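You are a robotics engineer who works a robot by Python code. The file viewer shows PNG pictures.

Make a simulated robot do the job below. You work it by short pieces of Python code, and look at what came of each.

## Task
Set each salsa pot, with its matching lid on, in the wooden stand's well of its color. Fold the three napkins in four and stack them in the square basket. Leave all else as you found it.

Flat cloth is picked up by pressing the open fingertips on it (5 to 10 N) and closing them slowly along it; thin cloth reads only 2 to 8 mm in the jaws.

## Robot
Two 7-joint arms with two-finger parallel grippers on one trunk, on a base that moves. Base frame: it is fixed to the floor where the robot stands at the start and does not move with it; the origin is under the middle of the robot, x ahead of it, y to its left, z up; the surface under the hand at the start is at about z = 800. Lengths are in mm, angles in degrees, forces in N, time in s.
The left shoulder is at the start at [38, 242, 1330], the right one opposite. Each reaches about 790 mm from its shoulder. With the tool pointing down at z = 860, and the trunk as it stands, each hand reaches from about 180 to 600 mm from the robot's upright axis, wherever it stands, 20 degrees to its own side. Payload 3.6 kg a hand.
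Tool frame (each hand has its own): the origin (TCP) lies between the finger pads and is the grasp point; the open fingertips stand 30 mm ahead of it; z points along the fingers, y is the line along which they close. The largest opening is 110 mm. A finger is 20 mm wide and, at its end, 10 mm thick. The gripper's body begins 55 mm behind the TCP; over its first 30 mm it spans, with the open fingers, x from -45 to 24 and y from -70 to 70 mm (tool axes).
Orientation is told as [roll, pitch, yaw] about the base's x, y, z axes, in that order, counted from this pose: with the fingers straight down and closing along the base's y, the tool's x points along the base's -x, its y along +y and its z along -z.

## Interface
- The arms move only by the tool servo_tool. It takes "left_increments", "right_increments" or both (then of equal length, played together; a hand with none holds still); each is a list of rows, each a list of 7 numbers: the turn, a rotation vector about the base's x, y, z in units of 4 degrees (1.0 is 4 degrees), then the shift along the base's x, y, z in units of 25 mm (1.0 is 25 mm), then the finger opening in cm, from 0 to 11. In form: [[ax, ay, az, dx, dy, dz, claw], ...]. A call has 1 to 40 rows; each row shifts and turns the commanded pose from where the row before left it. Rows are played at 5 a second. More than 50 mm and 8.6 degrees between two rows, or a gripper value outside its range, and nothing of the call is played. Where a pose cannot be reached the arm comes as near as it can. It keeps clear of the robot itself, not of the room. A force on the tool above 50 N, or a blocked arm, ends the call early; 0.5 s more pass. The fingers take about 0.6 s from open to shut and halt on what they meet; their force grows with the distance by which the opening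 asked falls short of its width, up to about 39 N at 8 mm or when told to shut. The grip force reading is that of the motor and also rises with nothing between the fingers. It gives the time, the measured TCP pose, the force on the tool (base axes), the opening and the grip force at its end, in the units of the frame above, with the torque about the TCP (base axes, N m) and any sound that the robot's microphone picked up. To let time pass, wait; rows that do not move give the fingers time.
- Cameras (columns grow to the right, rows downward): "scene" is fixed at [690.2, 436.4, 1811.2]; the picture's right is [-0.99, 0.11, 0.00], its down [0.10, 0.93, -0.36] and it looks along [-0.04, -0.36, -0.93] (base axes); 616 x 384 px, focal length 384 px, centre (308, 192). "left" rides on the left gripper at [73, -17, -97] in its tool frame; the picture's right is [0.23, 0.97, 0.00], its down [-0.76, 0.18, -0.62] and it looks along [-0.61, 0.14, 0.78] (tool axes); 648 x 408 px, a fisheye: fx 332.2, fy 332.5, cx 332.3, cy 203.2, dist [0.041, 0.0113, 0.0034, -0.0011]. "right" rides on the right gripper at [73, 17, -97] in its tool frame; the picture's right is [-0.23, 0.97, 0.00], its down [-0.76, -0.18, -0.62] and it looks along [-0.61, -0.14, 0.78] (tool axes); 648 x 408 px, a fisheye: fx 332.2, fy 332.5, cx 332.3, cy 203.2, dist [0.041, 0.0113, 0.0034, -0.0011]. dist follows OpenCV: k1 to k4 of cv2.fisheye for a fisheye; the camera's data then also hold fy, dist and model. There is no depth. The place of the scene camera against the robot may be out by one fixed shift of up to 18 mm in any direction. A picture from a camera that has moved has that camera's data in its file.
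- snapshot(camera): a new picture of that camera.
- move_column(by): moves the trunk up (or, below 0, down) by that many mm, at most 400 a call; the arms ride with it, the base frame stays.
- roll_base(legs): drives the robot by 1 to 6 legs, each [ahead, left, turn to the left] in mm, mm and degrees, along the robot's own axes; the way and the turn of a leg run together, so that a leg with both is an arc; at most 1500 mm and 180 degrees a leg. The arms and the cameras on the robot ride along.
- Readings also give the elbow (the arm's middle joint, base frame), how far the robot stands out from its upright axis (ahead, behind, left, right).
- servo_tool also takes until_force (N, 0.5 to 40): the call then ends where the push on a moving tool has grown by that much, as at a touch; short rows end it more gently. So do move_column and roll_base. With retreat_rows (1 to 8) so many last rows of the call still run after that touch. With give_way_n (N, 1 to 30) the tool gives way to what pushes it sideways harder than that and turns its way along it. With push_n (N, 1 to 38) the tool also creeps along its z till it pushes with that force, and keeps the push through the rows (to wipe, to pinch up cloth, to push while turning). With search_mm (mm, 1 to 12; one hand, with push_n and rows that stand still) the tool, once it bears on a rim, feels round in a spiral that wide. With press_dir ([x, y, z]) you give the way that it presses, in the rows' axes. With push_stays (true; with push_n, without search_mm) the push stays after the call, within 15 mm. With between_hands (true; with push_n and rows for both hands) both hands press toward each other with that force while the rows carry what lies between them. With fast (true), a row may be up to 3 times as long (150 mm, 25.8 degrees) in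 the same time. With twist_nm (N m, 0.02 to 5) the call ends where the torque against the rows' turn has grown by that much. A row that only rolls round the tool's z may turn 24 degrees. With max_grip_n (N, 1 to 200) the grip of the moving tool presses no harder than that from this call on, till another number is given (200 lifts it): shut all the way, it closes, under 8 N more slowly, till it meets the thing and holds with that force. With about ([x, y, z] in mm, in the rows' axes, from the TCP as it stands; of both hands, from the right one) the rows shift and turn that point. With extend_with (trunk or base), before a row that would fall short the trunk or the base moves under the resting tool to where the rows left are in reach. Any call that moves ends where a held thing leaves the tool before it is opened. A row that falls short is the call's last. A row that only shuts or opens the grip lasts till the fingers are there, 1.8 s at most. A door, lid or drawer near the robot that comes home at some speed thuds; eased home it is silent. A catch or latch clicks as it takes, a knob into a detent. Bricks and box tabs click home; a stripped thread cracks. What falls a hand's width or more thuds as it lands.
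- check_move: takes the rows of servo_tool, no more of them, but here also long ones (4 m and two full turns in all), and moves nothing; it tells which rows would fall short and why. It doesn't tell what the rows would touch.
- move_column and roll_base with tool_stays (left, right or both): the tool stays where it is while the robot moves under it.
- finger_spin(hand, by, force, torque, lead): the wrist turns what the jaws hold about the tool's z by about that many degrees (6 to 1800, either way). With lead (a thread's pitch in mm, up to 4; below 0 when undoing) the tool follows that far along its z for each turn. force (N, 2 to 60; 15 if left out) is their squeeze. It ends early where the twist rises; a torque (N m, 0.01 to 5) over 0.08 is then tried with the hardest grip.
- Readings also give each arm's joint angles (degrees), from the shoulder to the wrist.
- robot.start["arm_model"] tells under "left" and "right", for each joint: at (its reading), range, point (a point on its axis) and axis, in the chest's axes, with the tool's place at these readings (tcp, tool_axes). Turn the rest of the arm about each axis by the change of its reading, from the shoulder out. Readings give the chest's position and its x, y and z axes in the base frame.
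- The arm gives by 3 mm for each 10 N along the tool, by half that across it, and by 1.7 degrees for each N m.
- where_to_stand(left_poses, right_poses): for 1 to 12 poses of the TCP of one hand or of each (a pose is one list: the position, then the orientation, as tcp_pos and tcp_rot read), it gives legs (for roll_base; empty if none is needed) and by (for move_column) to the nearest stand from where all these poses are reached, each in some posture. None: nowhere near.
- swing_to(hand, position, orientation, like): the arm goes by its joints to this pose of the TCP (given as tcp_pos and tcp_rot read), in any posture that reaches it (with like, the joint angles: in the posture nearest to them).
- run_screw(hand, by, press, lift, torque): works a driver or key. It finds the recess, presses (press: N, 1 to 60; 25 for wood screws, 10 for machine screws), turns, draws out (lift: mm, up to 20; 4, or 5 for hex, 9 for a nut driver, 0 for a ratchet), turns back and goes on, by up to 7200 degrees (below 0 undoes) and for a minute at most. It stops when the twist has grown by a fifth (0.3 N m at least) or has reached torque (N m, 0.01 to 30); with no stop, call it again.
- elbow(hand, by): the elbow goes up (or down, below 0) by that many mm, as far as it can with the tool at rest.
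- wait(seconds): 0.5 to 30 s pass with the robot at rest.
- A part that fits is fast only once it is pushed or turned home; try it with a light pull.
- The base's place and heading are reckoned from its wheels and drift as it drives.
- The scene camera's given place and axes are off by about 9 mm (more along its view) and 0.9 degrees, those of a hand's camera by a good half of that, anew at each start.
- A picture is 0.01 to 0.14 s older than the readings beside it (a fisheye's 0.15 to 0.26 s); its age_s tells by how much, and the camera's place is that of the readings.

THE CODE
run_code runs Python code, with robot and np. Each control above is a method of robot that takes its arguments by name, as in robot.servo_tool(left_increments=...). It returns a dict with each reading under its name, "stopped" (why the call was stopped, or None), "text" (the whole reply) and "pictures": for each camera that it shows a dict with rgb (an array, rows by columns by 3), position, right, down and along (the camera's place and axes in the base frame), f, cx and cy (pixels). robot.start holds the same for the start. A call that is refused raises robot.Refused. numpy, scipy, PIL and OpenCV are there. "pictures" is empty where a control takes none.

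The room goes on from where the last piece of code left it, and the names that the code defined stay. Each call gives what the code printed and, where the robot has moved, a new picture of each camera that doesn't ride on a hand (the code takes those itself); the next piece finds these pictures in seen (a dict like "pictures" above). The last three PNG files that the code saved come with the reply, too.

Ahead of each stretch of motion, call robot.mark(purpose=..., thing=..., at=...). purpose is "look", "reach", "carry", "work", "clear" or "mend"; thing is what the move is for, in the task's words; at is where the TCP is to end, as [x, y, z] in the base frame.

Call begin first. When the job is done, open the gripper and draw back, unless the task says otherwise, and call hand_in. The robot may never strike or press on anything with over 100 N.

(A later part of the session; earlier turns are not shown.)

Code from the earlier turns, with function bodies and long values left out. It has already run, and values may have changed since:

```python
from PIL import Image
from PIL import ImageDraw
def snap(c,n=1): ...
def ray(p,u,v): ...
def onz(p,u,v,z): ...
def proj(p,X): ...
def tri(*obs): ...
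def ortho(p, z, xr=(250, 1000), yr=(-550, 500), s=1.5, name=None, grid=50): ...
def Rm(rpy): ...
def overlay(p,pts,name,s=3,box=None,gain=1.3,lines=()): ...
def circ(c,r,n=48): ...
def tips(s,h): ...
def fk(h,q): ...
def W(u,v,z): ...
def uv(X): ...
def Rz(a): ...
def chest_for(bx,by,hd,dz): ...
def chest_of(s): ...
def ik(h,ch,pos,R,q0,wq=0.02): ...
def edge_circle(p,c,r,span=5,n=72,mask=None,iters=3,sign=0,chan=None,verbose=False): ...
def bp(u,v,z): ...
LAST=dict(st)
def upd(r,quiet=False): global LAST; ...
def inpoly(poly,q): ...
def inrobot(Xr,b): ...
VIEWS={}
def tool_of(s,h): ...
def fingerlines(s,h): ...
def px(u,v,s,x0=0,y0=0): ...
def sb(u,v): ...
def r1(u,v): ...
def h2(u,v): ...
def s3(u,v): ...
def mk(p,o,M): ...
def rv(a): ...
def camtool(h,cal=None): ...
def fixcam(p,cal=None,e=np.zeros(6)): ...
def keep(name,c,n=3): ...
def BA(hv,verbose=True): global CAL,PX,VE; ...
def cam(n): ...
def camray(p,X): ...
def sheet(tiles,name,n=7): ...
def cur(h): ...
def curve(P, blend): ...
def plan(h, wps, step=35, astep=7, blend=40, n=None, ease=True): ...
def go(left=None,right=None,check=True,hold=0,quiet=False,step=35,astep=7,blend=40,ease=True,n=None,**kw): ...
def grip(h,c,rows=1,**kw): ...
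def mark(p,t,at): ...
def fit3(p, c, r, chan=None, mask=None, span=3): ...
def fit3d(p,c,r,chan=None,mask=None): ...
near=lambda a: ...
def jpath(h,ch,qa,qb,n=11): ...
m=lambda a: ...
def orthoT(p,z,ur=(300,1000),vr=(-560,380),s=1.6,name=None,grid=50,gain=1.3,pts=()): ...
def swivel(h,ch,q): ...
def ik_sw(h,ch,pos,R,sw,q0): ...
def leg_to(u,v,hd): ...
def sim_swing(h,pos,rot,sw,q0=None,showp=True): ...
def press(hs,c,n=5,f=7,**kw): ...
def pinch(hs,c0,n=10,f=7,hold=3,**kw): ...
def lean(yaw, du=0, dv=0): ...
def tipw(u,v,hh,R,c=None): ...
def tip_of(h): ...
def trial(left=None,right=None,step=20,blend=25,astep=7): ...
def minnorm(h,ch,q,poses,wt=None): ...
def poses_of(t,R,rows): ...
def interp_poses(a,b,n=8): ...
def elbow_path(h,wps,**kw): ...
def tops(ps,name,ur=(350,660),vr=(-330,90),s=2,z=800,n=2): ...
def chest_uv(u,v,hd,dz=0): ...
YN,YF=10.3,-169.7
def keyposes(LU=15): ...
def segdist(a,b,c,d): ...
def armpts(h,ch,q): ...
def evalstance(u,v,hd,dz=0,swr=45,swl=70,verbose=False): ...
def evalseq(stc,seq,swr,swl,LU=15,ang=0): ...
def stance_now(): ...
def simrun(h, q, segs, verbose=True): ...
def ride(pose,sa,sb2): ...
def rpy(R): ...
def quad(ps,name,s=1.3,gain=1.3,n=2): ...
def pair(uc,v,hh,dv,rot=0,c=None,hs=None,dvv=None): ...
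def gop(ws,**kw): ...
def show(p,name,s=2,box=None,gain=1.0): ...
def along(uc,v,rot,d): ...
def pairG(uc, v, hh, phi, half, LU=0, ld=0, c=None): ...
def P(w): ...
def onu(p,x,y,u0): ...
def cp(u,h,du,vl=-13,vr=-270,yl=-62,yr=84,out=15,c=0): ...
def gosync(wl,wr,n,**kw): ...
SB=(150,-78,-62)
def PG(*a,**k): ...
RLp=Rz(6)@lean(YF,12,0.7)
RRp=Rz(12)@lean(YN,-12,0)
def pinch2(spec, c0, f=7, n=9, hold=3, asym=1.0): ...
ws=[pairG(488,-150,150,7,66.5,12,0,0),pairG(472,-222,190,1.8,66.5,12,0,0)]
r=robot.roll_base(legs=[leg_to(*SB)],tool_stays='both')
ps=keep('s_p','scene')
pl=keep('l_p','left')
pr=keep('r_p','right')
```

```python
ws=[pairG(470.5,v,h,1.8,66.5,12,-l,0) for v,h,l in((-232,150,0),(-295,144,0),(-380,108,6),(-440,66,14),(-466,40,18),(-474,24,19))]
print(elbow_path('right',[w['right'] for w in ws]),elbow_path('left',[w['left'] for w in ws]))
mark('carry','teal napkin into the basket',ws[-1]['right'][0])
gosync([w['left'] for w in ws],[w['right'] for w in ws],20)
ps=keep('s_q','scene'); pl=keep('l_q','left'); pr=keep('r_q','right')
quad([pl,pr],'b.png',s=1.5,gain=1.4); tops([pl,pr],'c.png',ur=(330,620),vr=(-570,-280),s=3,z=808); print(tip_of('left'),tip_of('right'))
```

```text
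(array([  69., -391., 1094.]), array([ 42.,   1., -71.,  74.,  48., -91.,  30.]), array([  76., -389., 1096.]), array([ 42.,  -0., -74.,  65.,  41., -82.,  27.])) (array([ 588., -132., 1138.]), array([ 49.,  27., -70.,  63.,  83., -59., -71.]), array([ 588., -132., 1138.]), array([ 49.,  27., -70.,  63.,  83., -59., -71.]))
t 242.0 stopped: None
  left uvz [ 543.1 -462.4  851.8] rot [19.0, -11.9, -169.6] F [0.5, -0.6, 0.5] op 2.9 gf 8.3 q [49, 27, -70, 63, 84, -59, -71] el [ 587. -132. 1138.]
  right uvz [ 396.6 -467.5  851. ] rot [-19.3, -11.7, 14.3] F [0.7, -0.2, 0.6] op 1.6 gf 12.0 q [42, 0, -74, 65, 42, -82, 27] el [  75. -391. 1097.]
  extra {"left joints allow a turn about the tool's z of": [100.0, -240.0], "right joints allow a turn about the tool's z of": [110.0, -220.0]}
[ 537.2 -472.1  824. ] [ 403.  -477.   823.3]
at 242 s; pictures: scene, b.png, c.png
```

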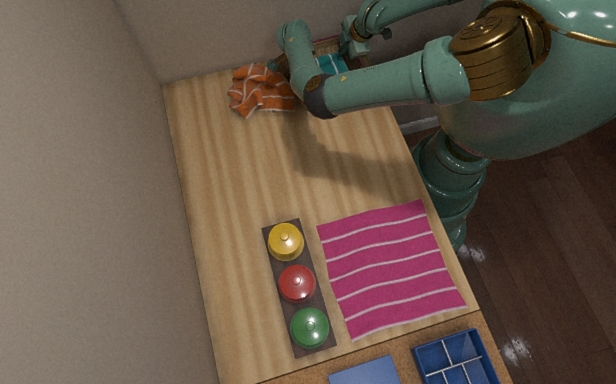

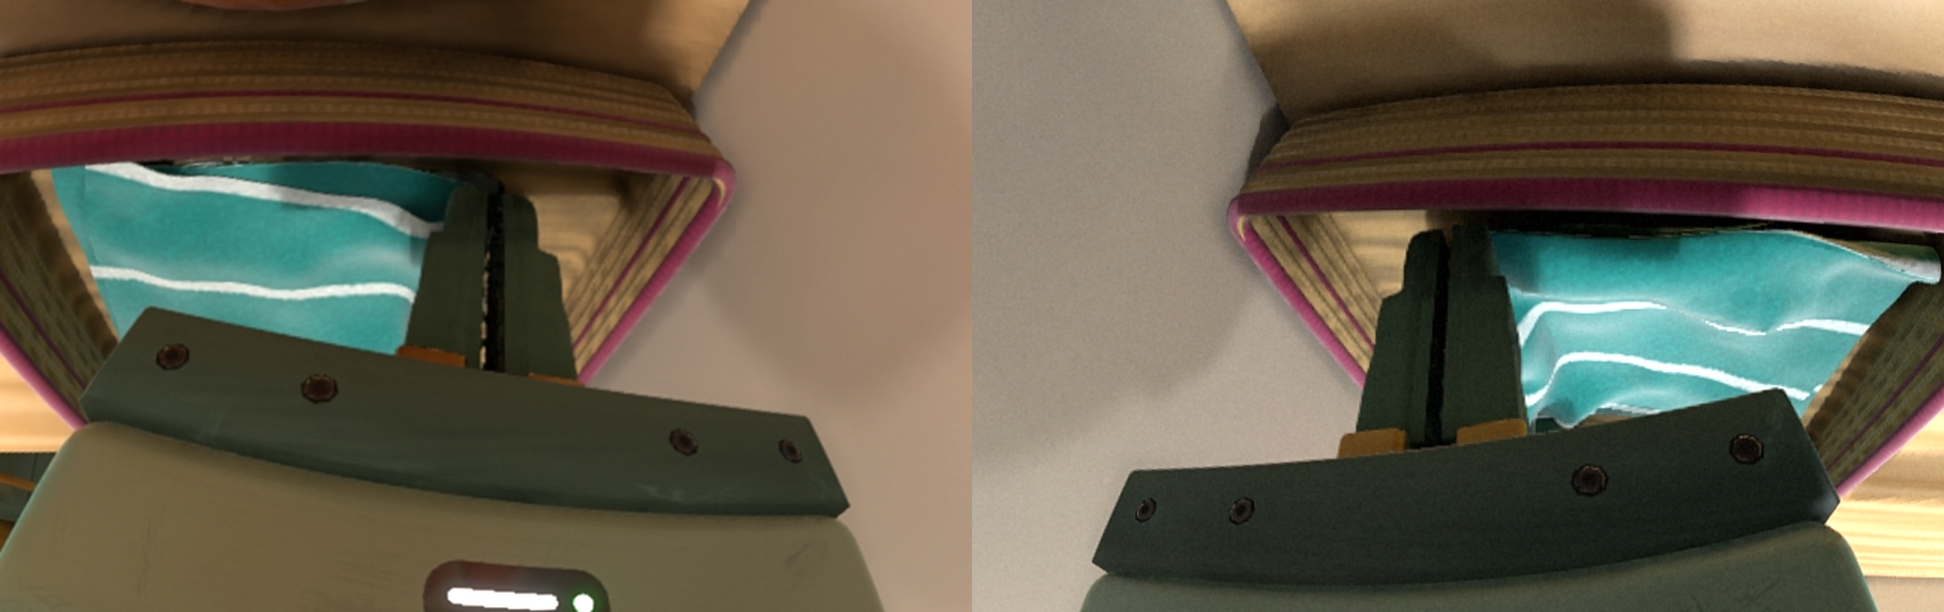

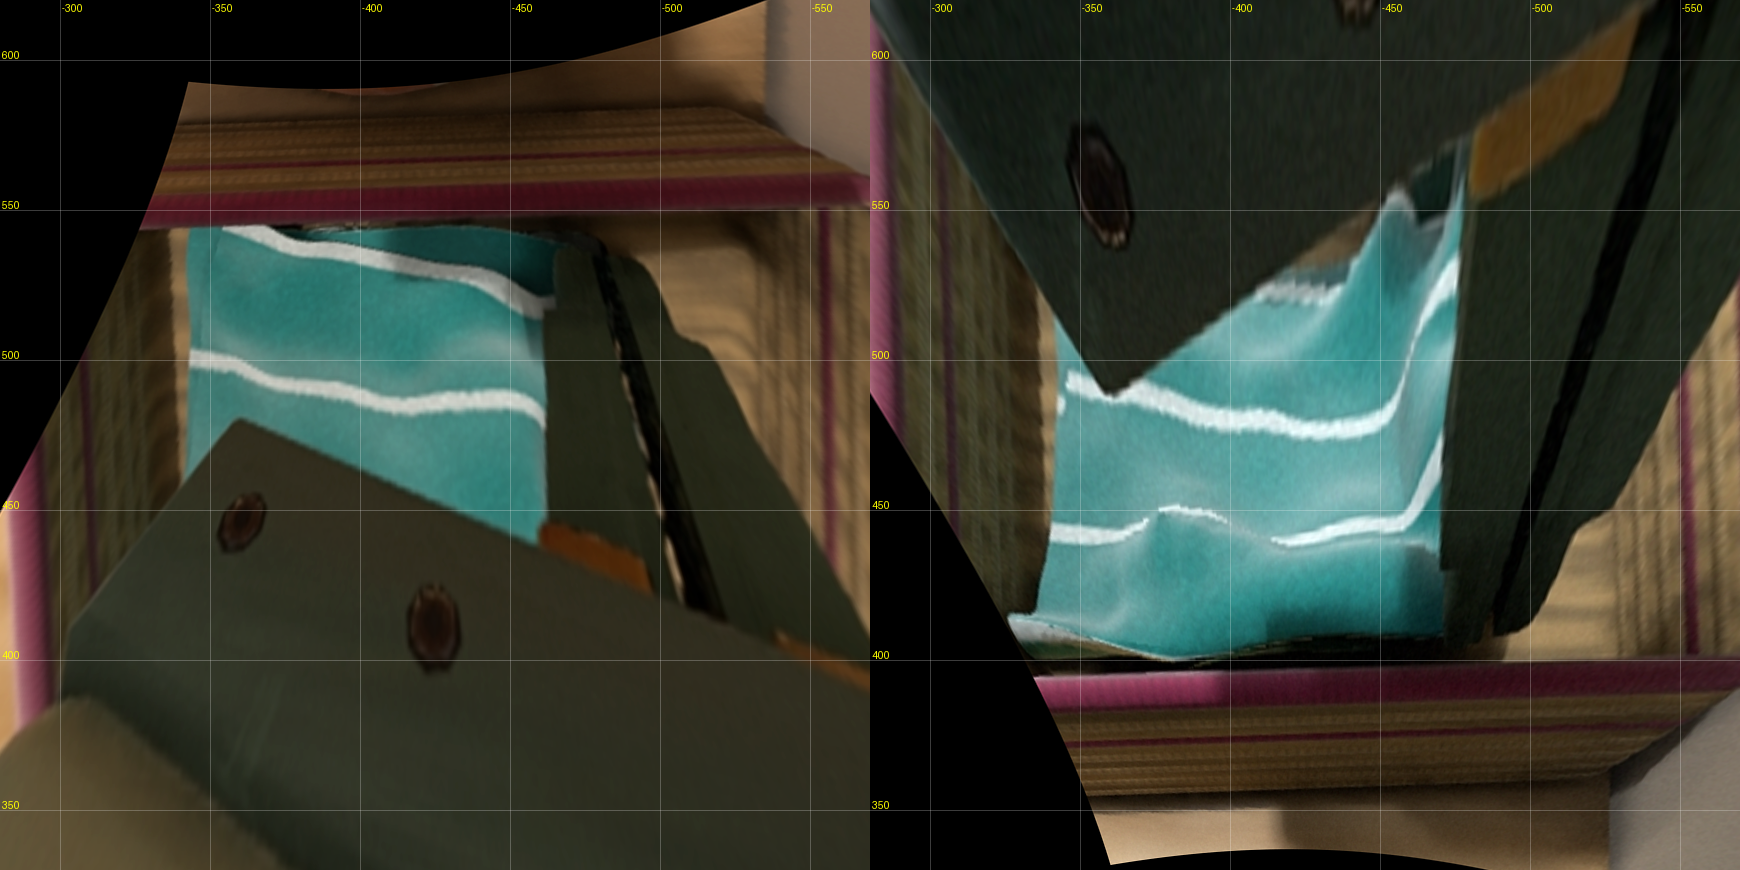

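```python
def pq(*a): return pairG(*a)
ws=[pairG(470.5,-479,17,1.8,66,12,-20,0)]
gosync([w['left'] for w in ws],[w['right'] for w in ws],2)
mark('clear','teal napkin',W(400,-440,940))
ws=[pairG(470.5,-492,17,1.8,66,12,-21,2.4)]
gosync([w['left'] for w in ws],[w['right'] for w in ws],3)
ws=[pairG(470.5,-490,55,1.8,68,12,-21,2.4),pairG(470.5,-440,115,1.8,72,12,-10,3.6)]
gosync([w['left'] for w in ws],[w['right'] for w in ws],7)
ps=keep('s_r','scene'); pl=keep('l_r','left'); pr=keep('r_r','right')
quad([pl,pr],'b.png',s=1.5,gain=1.4); tops([pl,pr],'c.png',ur=(330,620),vr=(-570,-280),s=3,z=810)
```

```text
t 242.7 stopped: None
  left uvz [ 542.3 -466.7  844.5] rot [20.8, -11.5, -170.5] F [0.7, -0.1, 0.7] op 2.9 gf 8.9 q [48, 26, -70, 61, 82, -57, -74] el [ 582. -134. 1134.]
  right uvz [ 398.4 -470.2  844.8] rot [-20.2, -11.9, 14.2] F [0.4, -0.4, 0.9] op 1.6 gf 11.3 q [43, -1, -75, 63, 40, -80, 27] el [  79. -389. 1097.]
  extra {"left joints allow a turn about the tool's z of": [100.0, -250.0], "right joints allow a turn about the tool's z of": [110.0, -220.0]}
t 243.7 stopped: None
  left uvz [ 542.1 -479.3  845.4] rot [21.2, -11.7, -170.0] F [0.6, 0.3, 2.5] op 24.0 gf 0.1 q [49, 24, -69, 58, 83, -56, -75] el [ 576. -144. 1134.]
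  right uvz [ 398.1 -484.9  844.8] rot [-21.0, -11.6, 13.9] F [0.3, -0.4, 0.7] op 23.7 gf 0.1 q [44, -1, -75, 61, 40, -78, 26] el [  82. -392. 1101.]
  extra {"left joints allow a turn about the tool's z of": [90.0, -250.0], "right joints allow a turn about the tool's z of": [110.0, -220.0]}
t 246.0 stopped: None
  left uvz [ 548.5 -431.6  942.5] rot [9.9, -12.1, -169.0] F [0.4, -0.6, 0.0] op 34.9 gf 0.0 q [57, 36, -72, 81, 96, -82, -54] el [ 629. -117. 1182.]
  right uvz [ 391.9 -436.9  943.9] rot [-10.4, -11.8, 13.4] F [0.4, -0.7, 0.5] op 36.2 gf 0.1 q [44, 3, -66, 85, 61, -106, 35] el [  63. -406. 1103.]
  extra {"left joints allow a turn about the tool's z of": [120.0, -220.0], "right joints allow a turn about the tool's z of": [110.0, -220.0]}
at 246 s; pictures: scene, b.png, c.png
```

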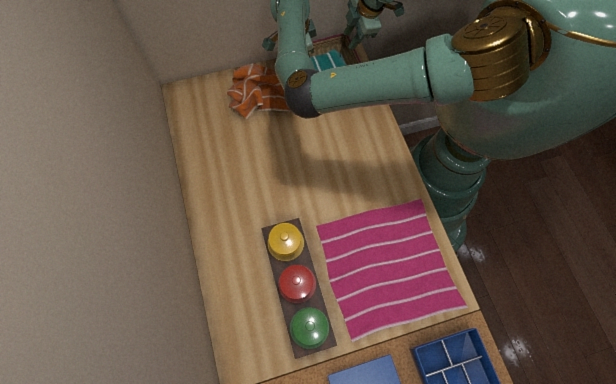

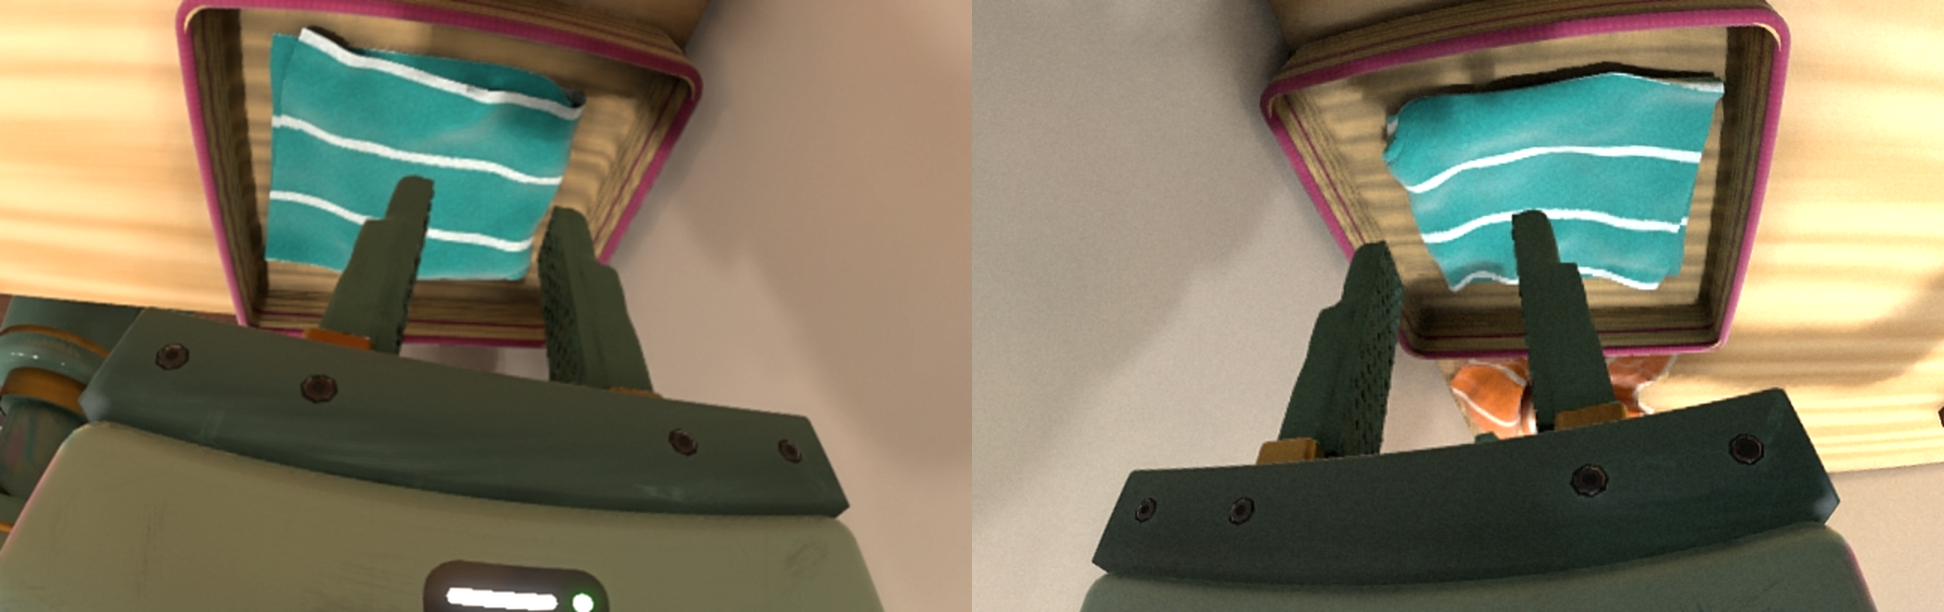

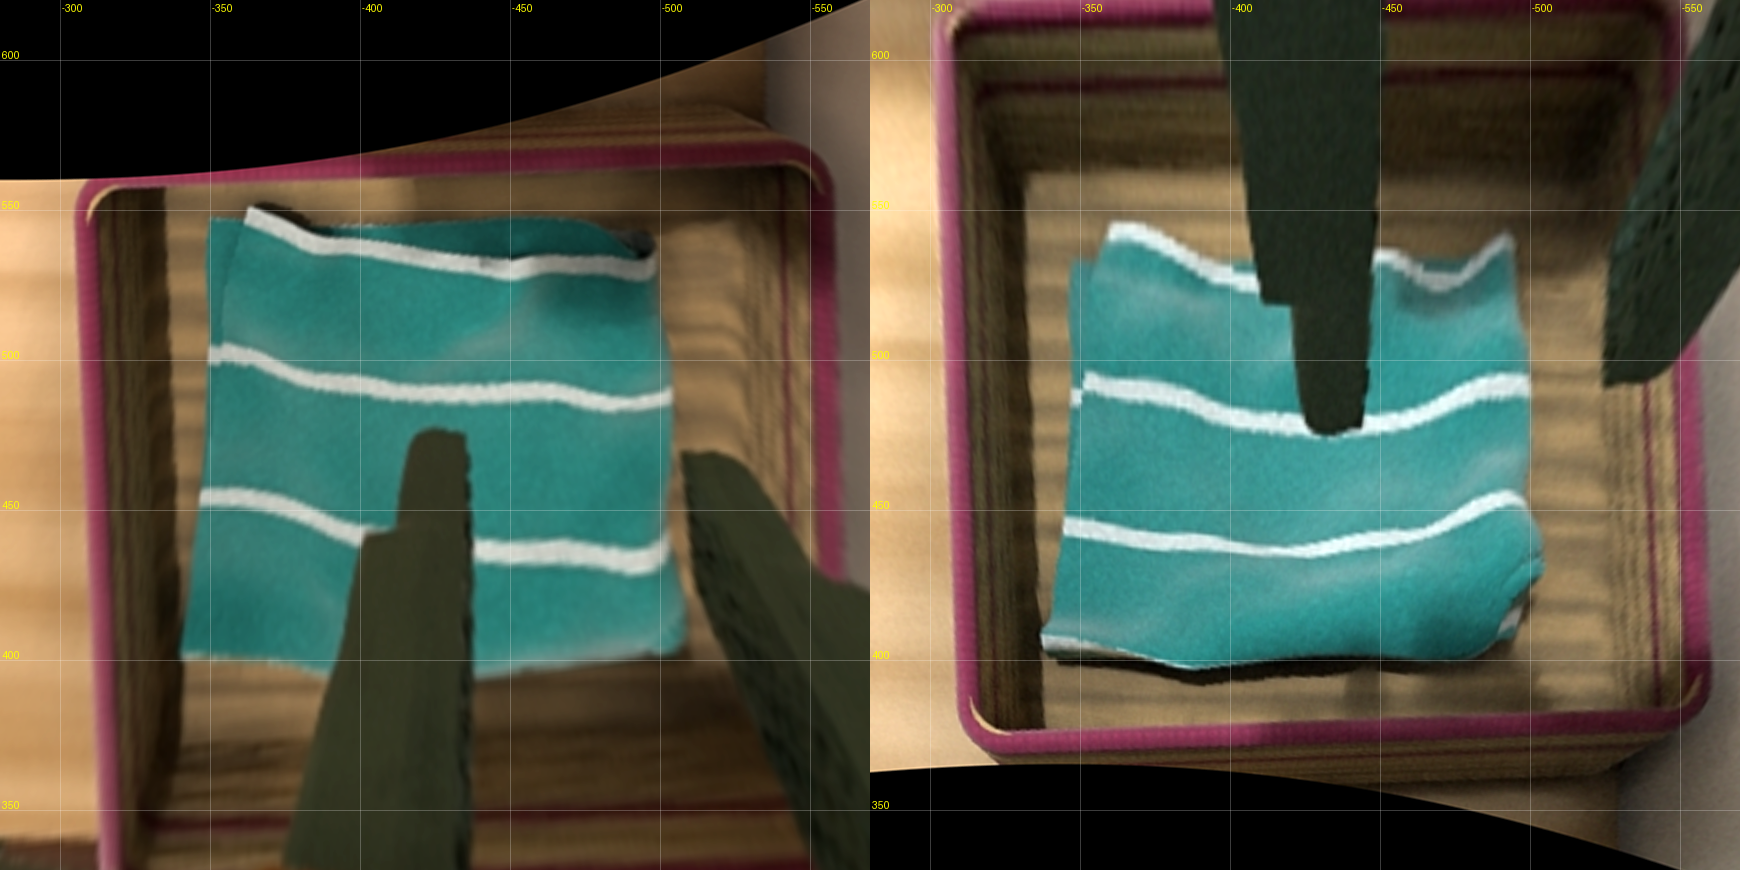

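```python
tops([VIEWS['s_a'],VIEWS['r_b'],VIEWS['r_i'],VIEWS['r_d']],'c.png',ur=(570,820),vr=(-550,-290),s=3,z=803,n=2)
show(VIEWS['r_b'],'a.png',5,(0,0,260,200),1.2)
print(LAST['left_joint angles'],LAST['right_joint angles'])
```

```text
[56.8, 36.4, -71.5, 80.7, 95.6, -81.5, -53.7] [43.5, 2.8, -65.7, 84.8, 61.3, -106.4, 35.1]
at 246 s; pictures: c.png, a.png
```

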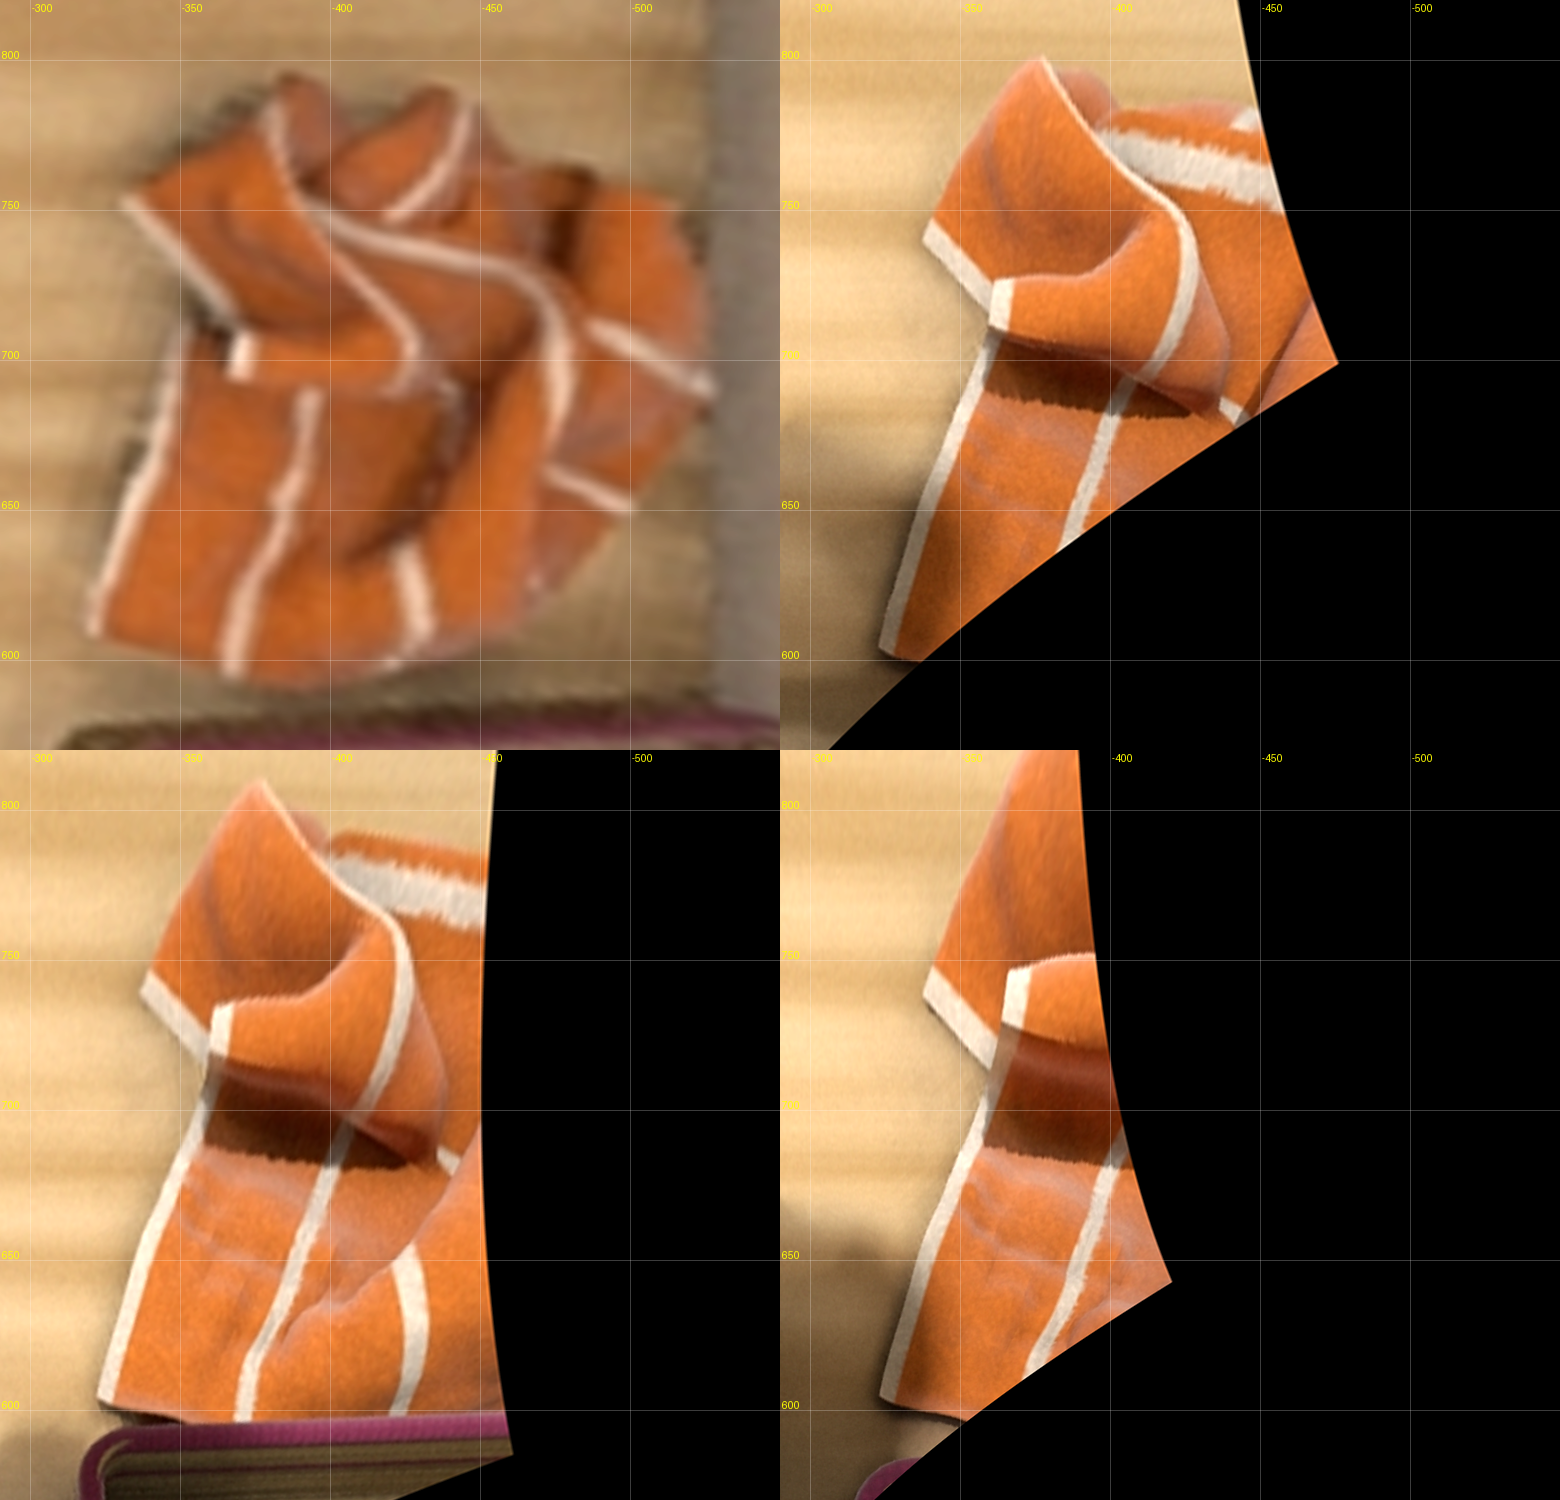

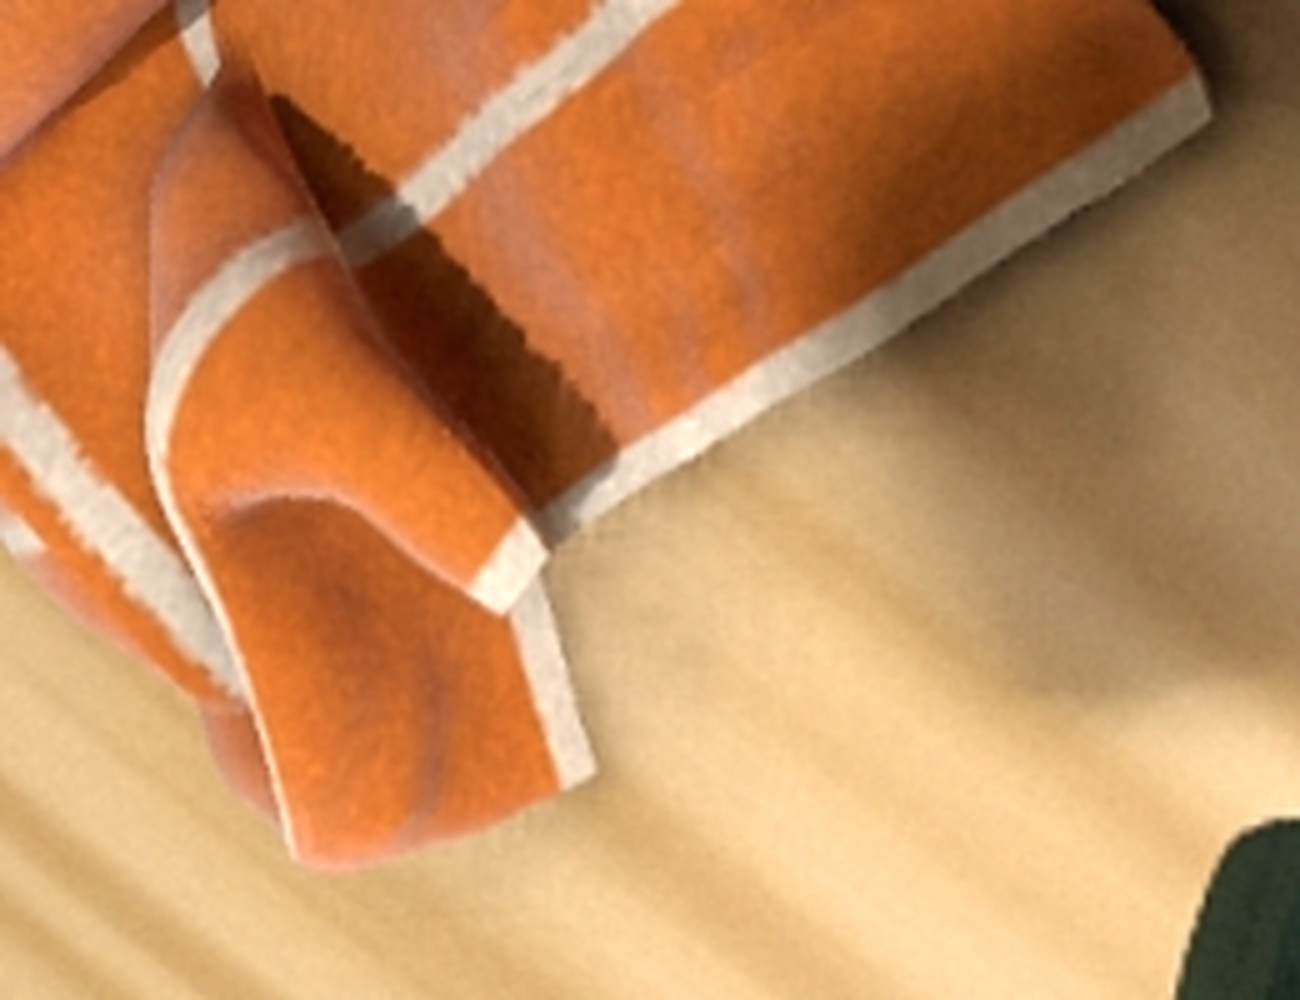

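```python
def crop_at(name,X,hw=70,s=5,gain=1.5):
    p=fixcam(VIEWS[name]); q=proj(p,np.array(X)[None])[0]
    if not(0<q[0]<p['rgb'].shape[1] and 0<q[1]<p['rgb'].shape[0]): return None
    im=Image.fromarray(np.clip(p['rgb']*gain,0,255).astype(np.uint8)).crop((int(q[0]-hw),int(q[1]-hw*.75),int(q[0]+hw),int(q[1]+hw*.75))).resize((int(2*hw*s),int(1.5*hw*s)),Image.LANCZOS)
    ImageDraw.Draw(im).text((4,4),name+' '+str(uv(p['position']).round()),fill=(255,255,255)); return im
A=W(605,-330,803)
ims=[crop_at(n,A,50,5) for n in('r_c','r_d','r_e','r_h','r_i','r_g','r_o','r_j','l_j','l_k','l_n','l_o','l_p','l_q','l_h','l_e')]
ims=[i for i in ims if i is not None]; sheet(ims,'a.png',4); print(len(ims))
```

```text
12
at 246 s; pictures: a.png
```

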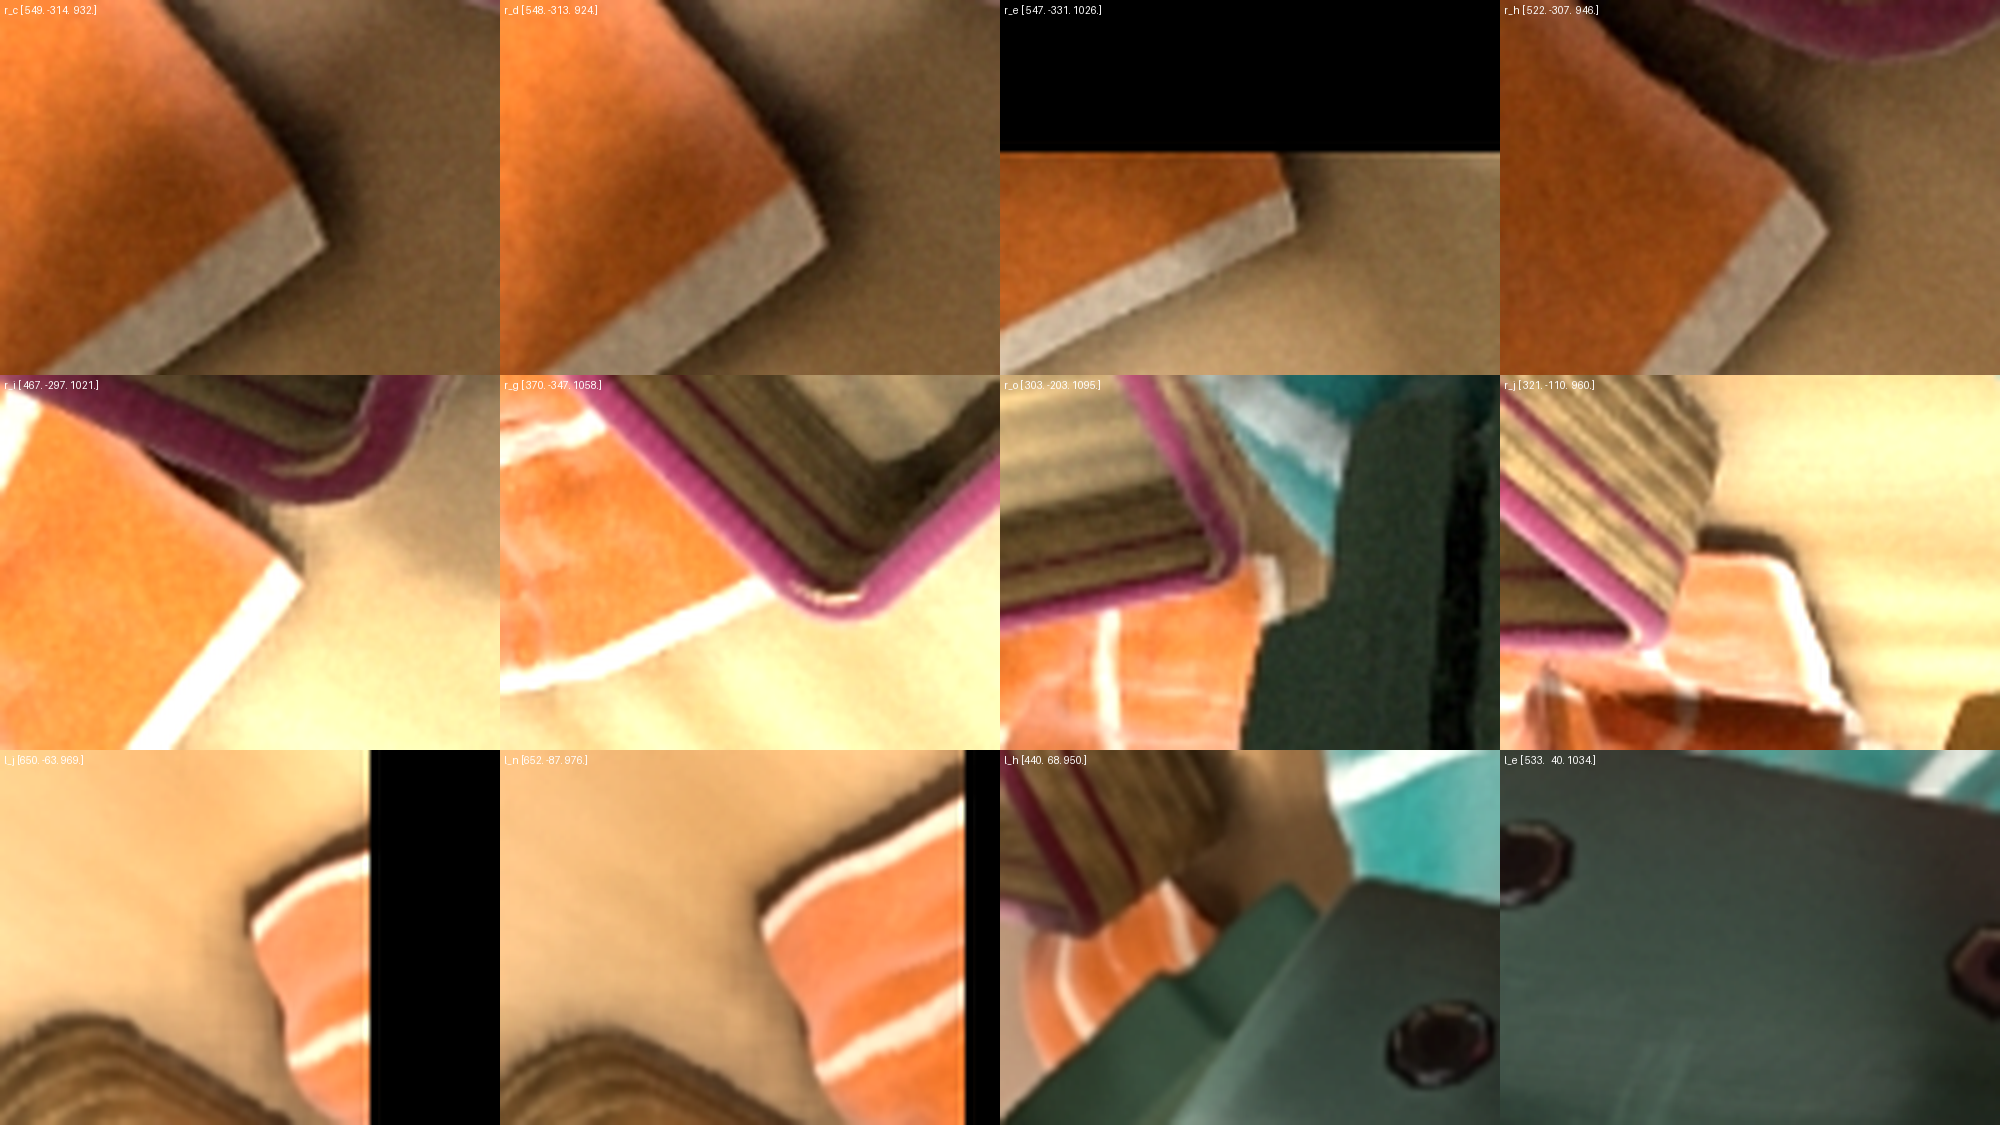

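```python
def is_or(c): c=c.astype(float); return c[0]>1.45*c[1] and c[1]>1.3*c[2] and c[0]>70
out=[]
for n,p in VIEWS.items():
    if p.get('model')!='fisheye' or 'state' not in p or 'hand' not in p: continue
    try: f=fixcam(p)
    except Exception as e: continue
    sc=0
    for X in(W(620,-345,808),W(660,-360,808),W(745,-360,806),W(690,-450,825)):
        if (X-f['position'])@f['along']<=0: continue
        q=proj(f,X[None])[0]
        if 0<q[0]<647 and 0<q[1]<407 and is_or(p['rgb'][int(q[1]),int(q[0])]): sc+=1
    if sc>=2: out.append((n,sc,uv(f['position']).round().tolist()))
print(out)
```

```text
[('R0', 2, [269.0, -190.0, 1126.0]), ('R2', 2, [619.0, -223.0, 1189.0]), ('R3', 3, [619.0, -224.0, 1040.0]), ('R4', 2, [618.0, -216.0, 942.0]), ('R5', 2, [619.0, -216.0, 942.0]), ('R27', 4, [664.0, -97.0, 1146.0]), ('R28', 2, [475.0, -340.0, 995.0]), ('R34', 3, [391.0, -341.0, 1086.0]), ('R35', 2, [542.0, -340.0, 936.0]), ('R36', 2, [558.0, -340.0, 939.0]), ('R37', 4, [467.0, -306.0, 1024.0]), ('R38', 4, [464.0, -308.0, 1024.0]), ('R39', 2, [376.0, -108.0, 944.0]), ('R42', 4, [376.0, -109.0, 1095.0]), ('L42', 2, [687.0, -123.0, 1107.0]), ('R43', 3, [312.0, -205.0, 1095.0]), ('L46', 4, [688.0, 94.0, 1148.0]), ('r_b', 4, [550.0, -309.0, 994.0]), ('l_c', 2, [507.0, -23.0, 940.0]), ('r_c', 3, [549.0, -314.0, 932.0]), ('r_d', 3, [548.0, -313.0, 924.0]), ('r_e', 3, [547.0, -331.0, 1026.0]), ('r_g', 3, [370.0, -347.0, 1058.0]), ('r_h', 2, [522.0, -307.0, 946.0]), ('r_i', 3, [467.0, -297.0, 1021.0]), ('r_j', 2, [321.0, -110.0, 960.0]), ('r_n', 2, [323.0, -137.0, 966.0]), ('r_o', 3, [303.0, -203.0, 1095.0]), ('r_p', 3, [304.0, -203.0, 1095.0]), ('r_r', 2, [295.0, -403.0, 1014.0])]
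at 246 s; pictures: none, as the robot has not moved
```

```python
ims=[crop_at(n,W(690,-375,812),hw,s,1.25) for n,hw,s in(('R2',90,3.6),('R3',120,2.7),('R4',150,2.16),('R27',80,4.05),('L42',80,4.05),('L46',60,5.4))]
ims=[i for i in ims if i is not None]; sheet(ims,'a.png',3); print(len(ims))
```

```text
5
at 246 s; pictures: a.png
```

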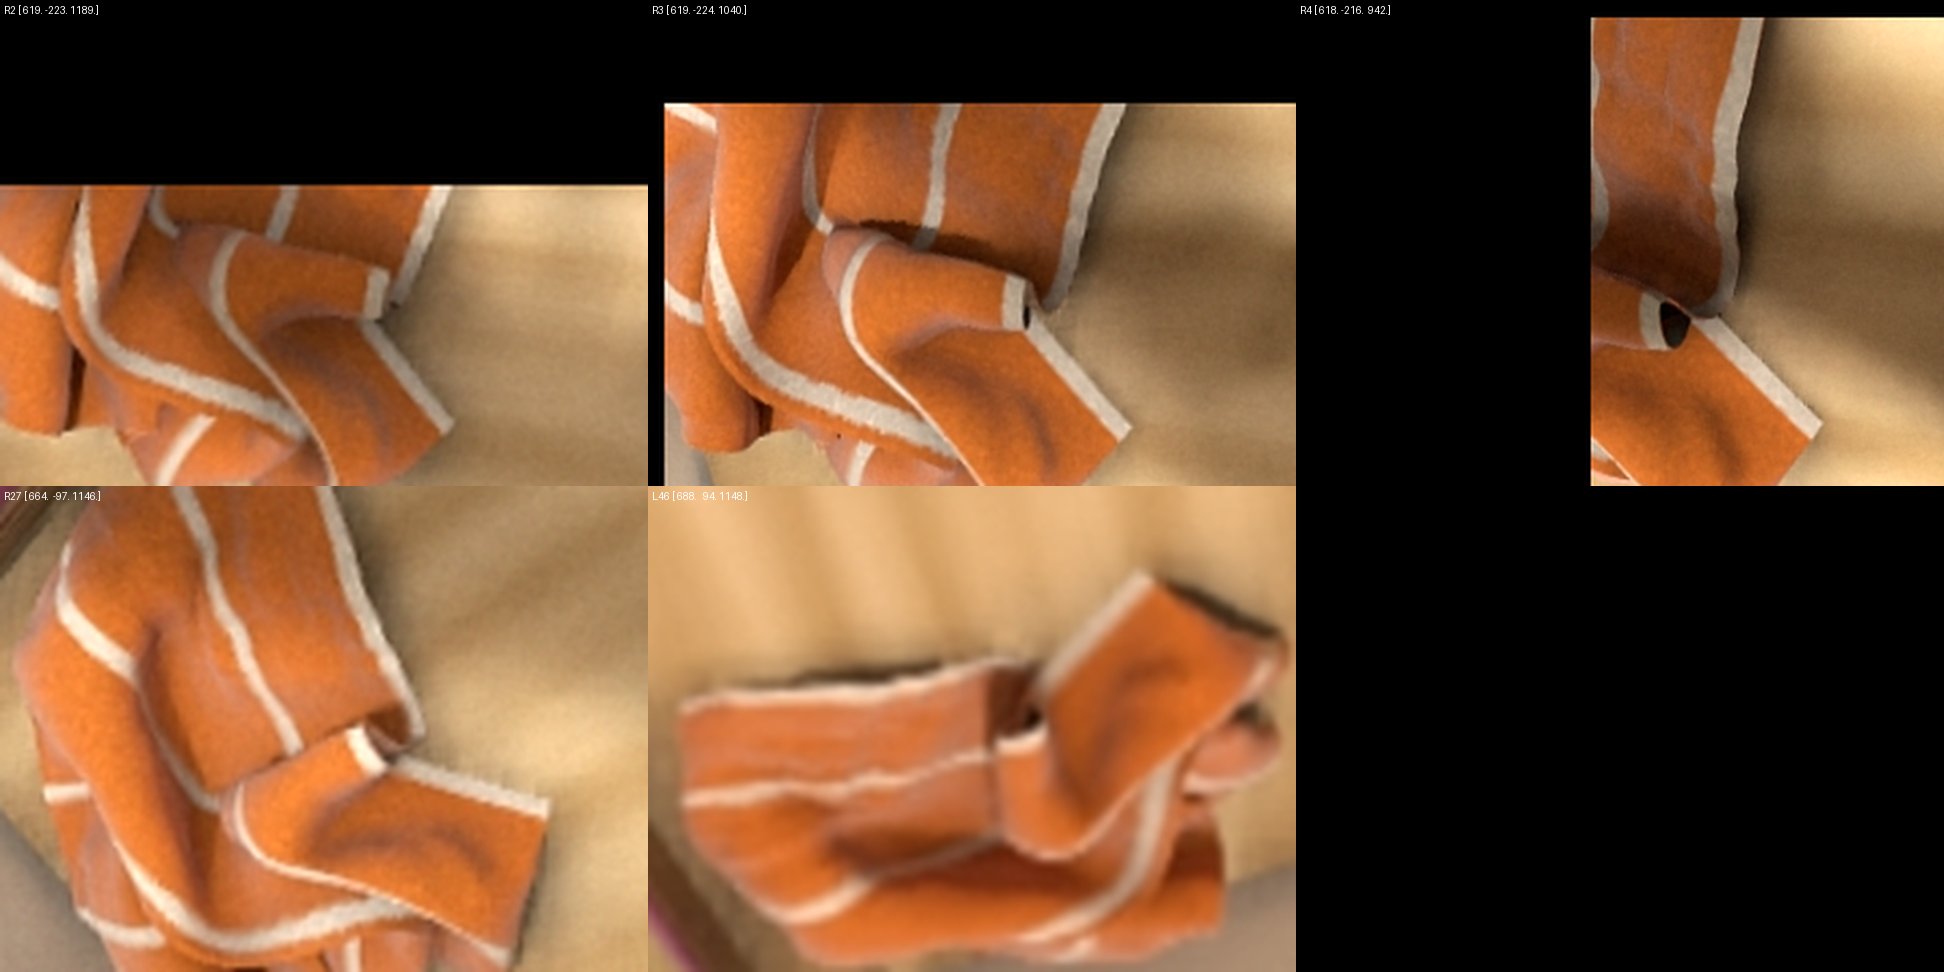

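```python
S=tuple(stance_now()); S1=(146,-7,-19.5)
RB=lean(-169.7,-4,0)
segs=[(S,cur('left')),(S,P(tipw(745,-353,70,RB))),(S,P(tipw(745,-353,0,RB))),(S,P(tipw(738,-300,110,lean(-150,-8,8)))),(S,P(tipw(695,-215,280,lean(-110,-15,15)))),(S1,P(tipw(695,-215,280,lean(-110,-15,15)))),(S1,P(tipw(620,-130,430,lean(-70,-30,30)))),(S1,P(tipw(615,-10,325,lean(-62,-20,15))))]
simrun('left',LAST['left_joint angles'],segs)
def tilt(az,t,roll=0): return Rz(az)@lean(10.3,-t,0)@rv([0,0,roll])
segs=[(S,cur('right')),(S,P(tipw(450,-310,180,tilt(25,30)))),(S1,P(tipw(450,-310,180,tilt(25,30)))),(S1,P(tipw(590,-160,150,tilt(35,50)))),(S1,P(tipw(615,-270,325,lean(84,-20,-15))))]
simrun('right',LAST['right_joint angles'],segs)
```

```text
left [ 743. -353.  900.] err 0 margin 57 min elv -110 [ 57  42 -72  59  91 -83 -77] [ 646.  -96. 1193.]
  left [ 743. -353.  830.] err 0 margin 36 min elv -131 [ 54  32 -72  38  87 -72 -90] [ 610. -131. 1161.]
  left [ 734. -296.  939.] err 0 margin 49 min elv -100 [ 52  61 -71  89  84 -76 -47] [ 676.    1. 1224.]
  left [ 687. -207. 1108.] err 0 margin 14 min elv 25 [ 57  91 -64 130  90 -84  10] [ 669.  126. 1329.]
  left [ 687. -207. 1108.] err 0 margin 21 min elv 111 [  74    6  -67   69   84 -101  -13] [ 546.  111. 1239.]
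  left [ 606. -116. 1252.] err 0 margin 24 min elv 140 [  78   28  -61  120   89 -113   56] [ 569.  232. 1271.]
  left [ 605.   -2. 1152.] err 0 margin 17 min elv 248 [  69   45  -64  127   98 -113   57] [ 541.  325. 1247.]
  right [ 436. -316. 1006.] err 0 margin 23 min elv -405 [ 41   0 -64  95  73 -97  16] [  73. -391. 1094.]
  right [ 436. -316. 1006.] err 0 margin 16 min elv -495 [ 19  52 -38 128  71 -84  33] [  98. -495. 1138.]
  right [ 571. -173.  969.] err 0 margin 19 min elv -477 [ 25  22 -46 102  53 -60   8] [ 192. -381. 1062.]
  right [ 605. -278. 1152.] err 0 margin 40 min elv -458 [  66   29  -53   96  102 -108   -4] [ 305. -458. 1219.]
at 246 s; pictures: none, as the robot has not moved
```

```python
RPK=tilt(8,18)
segs=[(S,cur('right')),(S,P(tipw(420,-235,180,RPK))),(S1,P(tipw(420,-235,180,RPK))),(S1,P(tipw(590,-160,150,tilt(35,50))))]
simrun('right',LAST['right_joint angles'],segs)
mark('reach','orange napkin corner',W(745,-353,895))
go([tipw(650,-385,120,lean(-169.7,4,4),3.2),tipw(745,-353,62,RB,3.0)],[tipw(410,-330,165,lean(14,-15,4),3.2),tipw(420,-235,180,RPK,3.2)],step=32)
pl=keep('l_s','left'); pr=keep('r_s','right')
quad([pl,pr],'b.png',s=1.5,gain=1.3); tops([pl],'c.png',ur=(680,820),vr=(-450,-290),s=5,z=801,n=1)
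```

```text
right [ 411. -236. 1009.] err 0 margin 14 min elv -398 [  36   -9  -72  102   71 -124   58] [ 102. -339. 1080.]
  right [ 411. -236. 1009.] err 0 margin 10 min elv -431 [  24   33  -48  134   76 -127   82] [ 159. -431. 1083.]
  right [ 571. -173.  969.] err 0 margin 14 min elv -419 [ 27  23 -49 102  53 -58  10] [ 196. -390. 1068.]
t 248.3 stopped: None
  left uvz [ 742.8 -353.7  892.3] rot [0.0, 4.0, -169.6] F [0.4, -0.5, 0.2] op 28.8 gf 0.1 q [57, 41, -73, 56, 91, -82, -78] el [ 641. -100. 1191.]
  right uvz [ 411.1 -235.2 1007.9] rot [-0.1, -18.1, 18.1] F [0.2, -0.6, 0.5] op 33.3 gf 0.1 q [36, -9, -73, 102, 70, -123, 58] el [ 101. -339. 1081.]
  extra {"left joints allow a turn about the tool's z of": [90.0, -250.0], "right joints allow a turn about the tool's z of": [20.0, -240.0]}
at 248 s; pictures: scene, b.png, c.png
```

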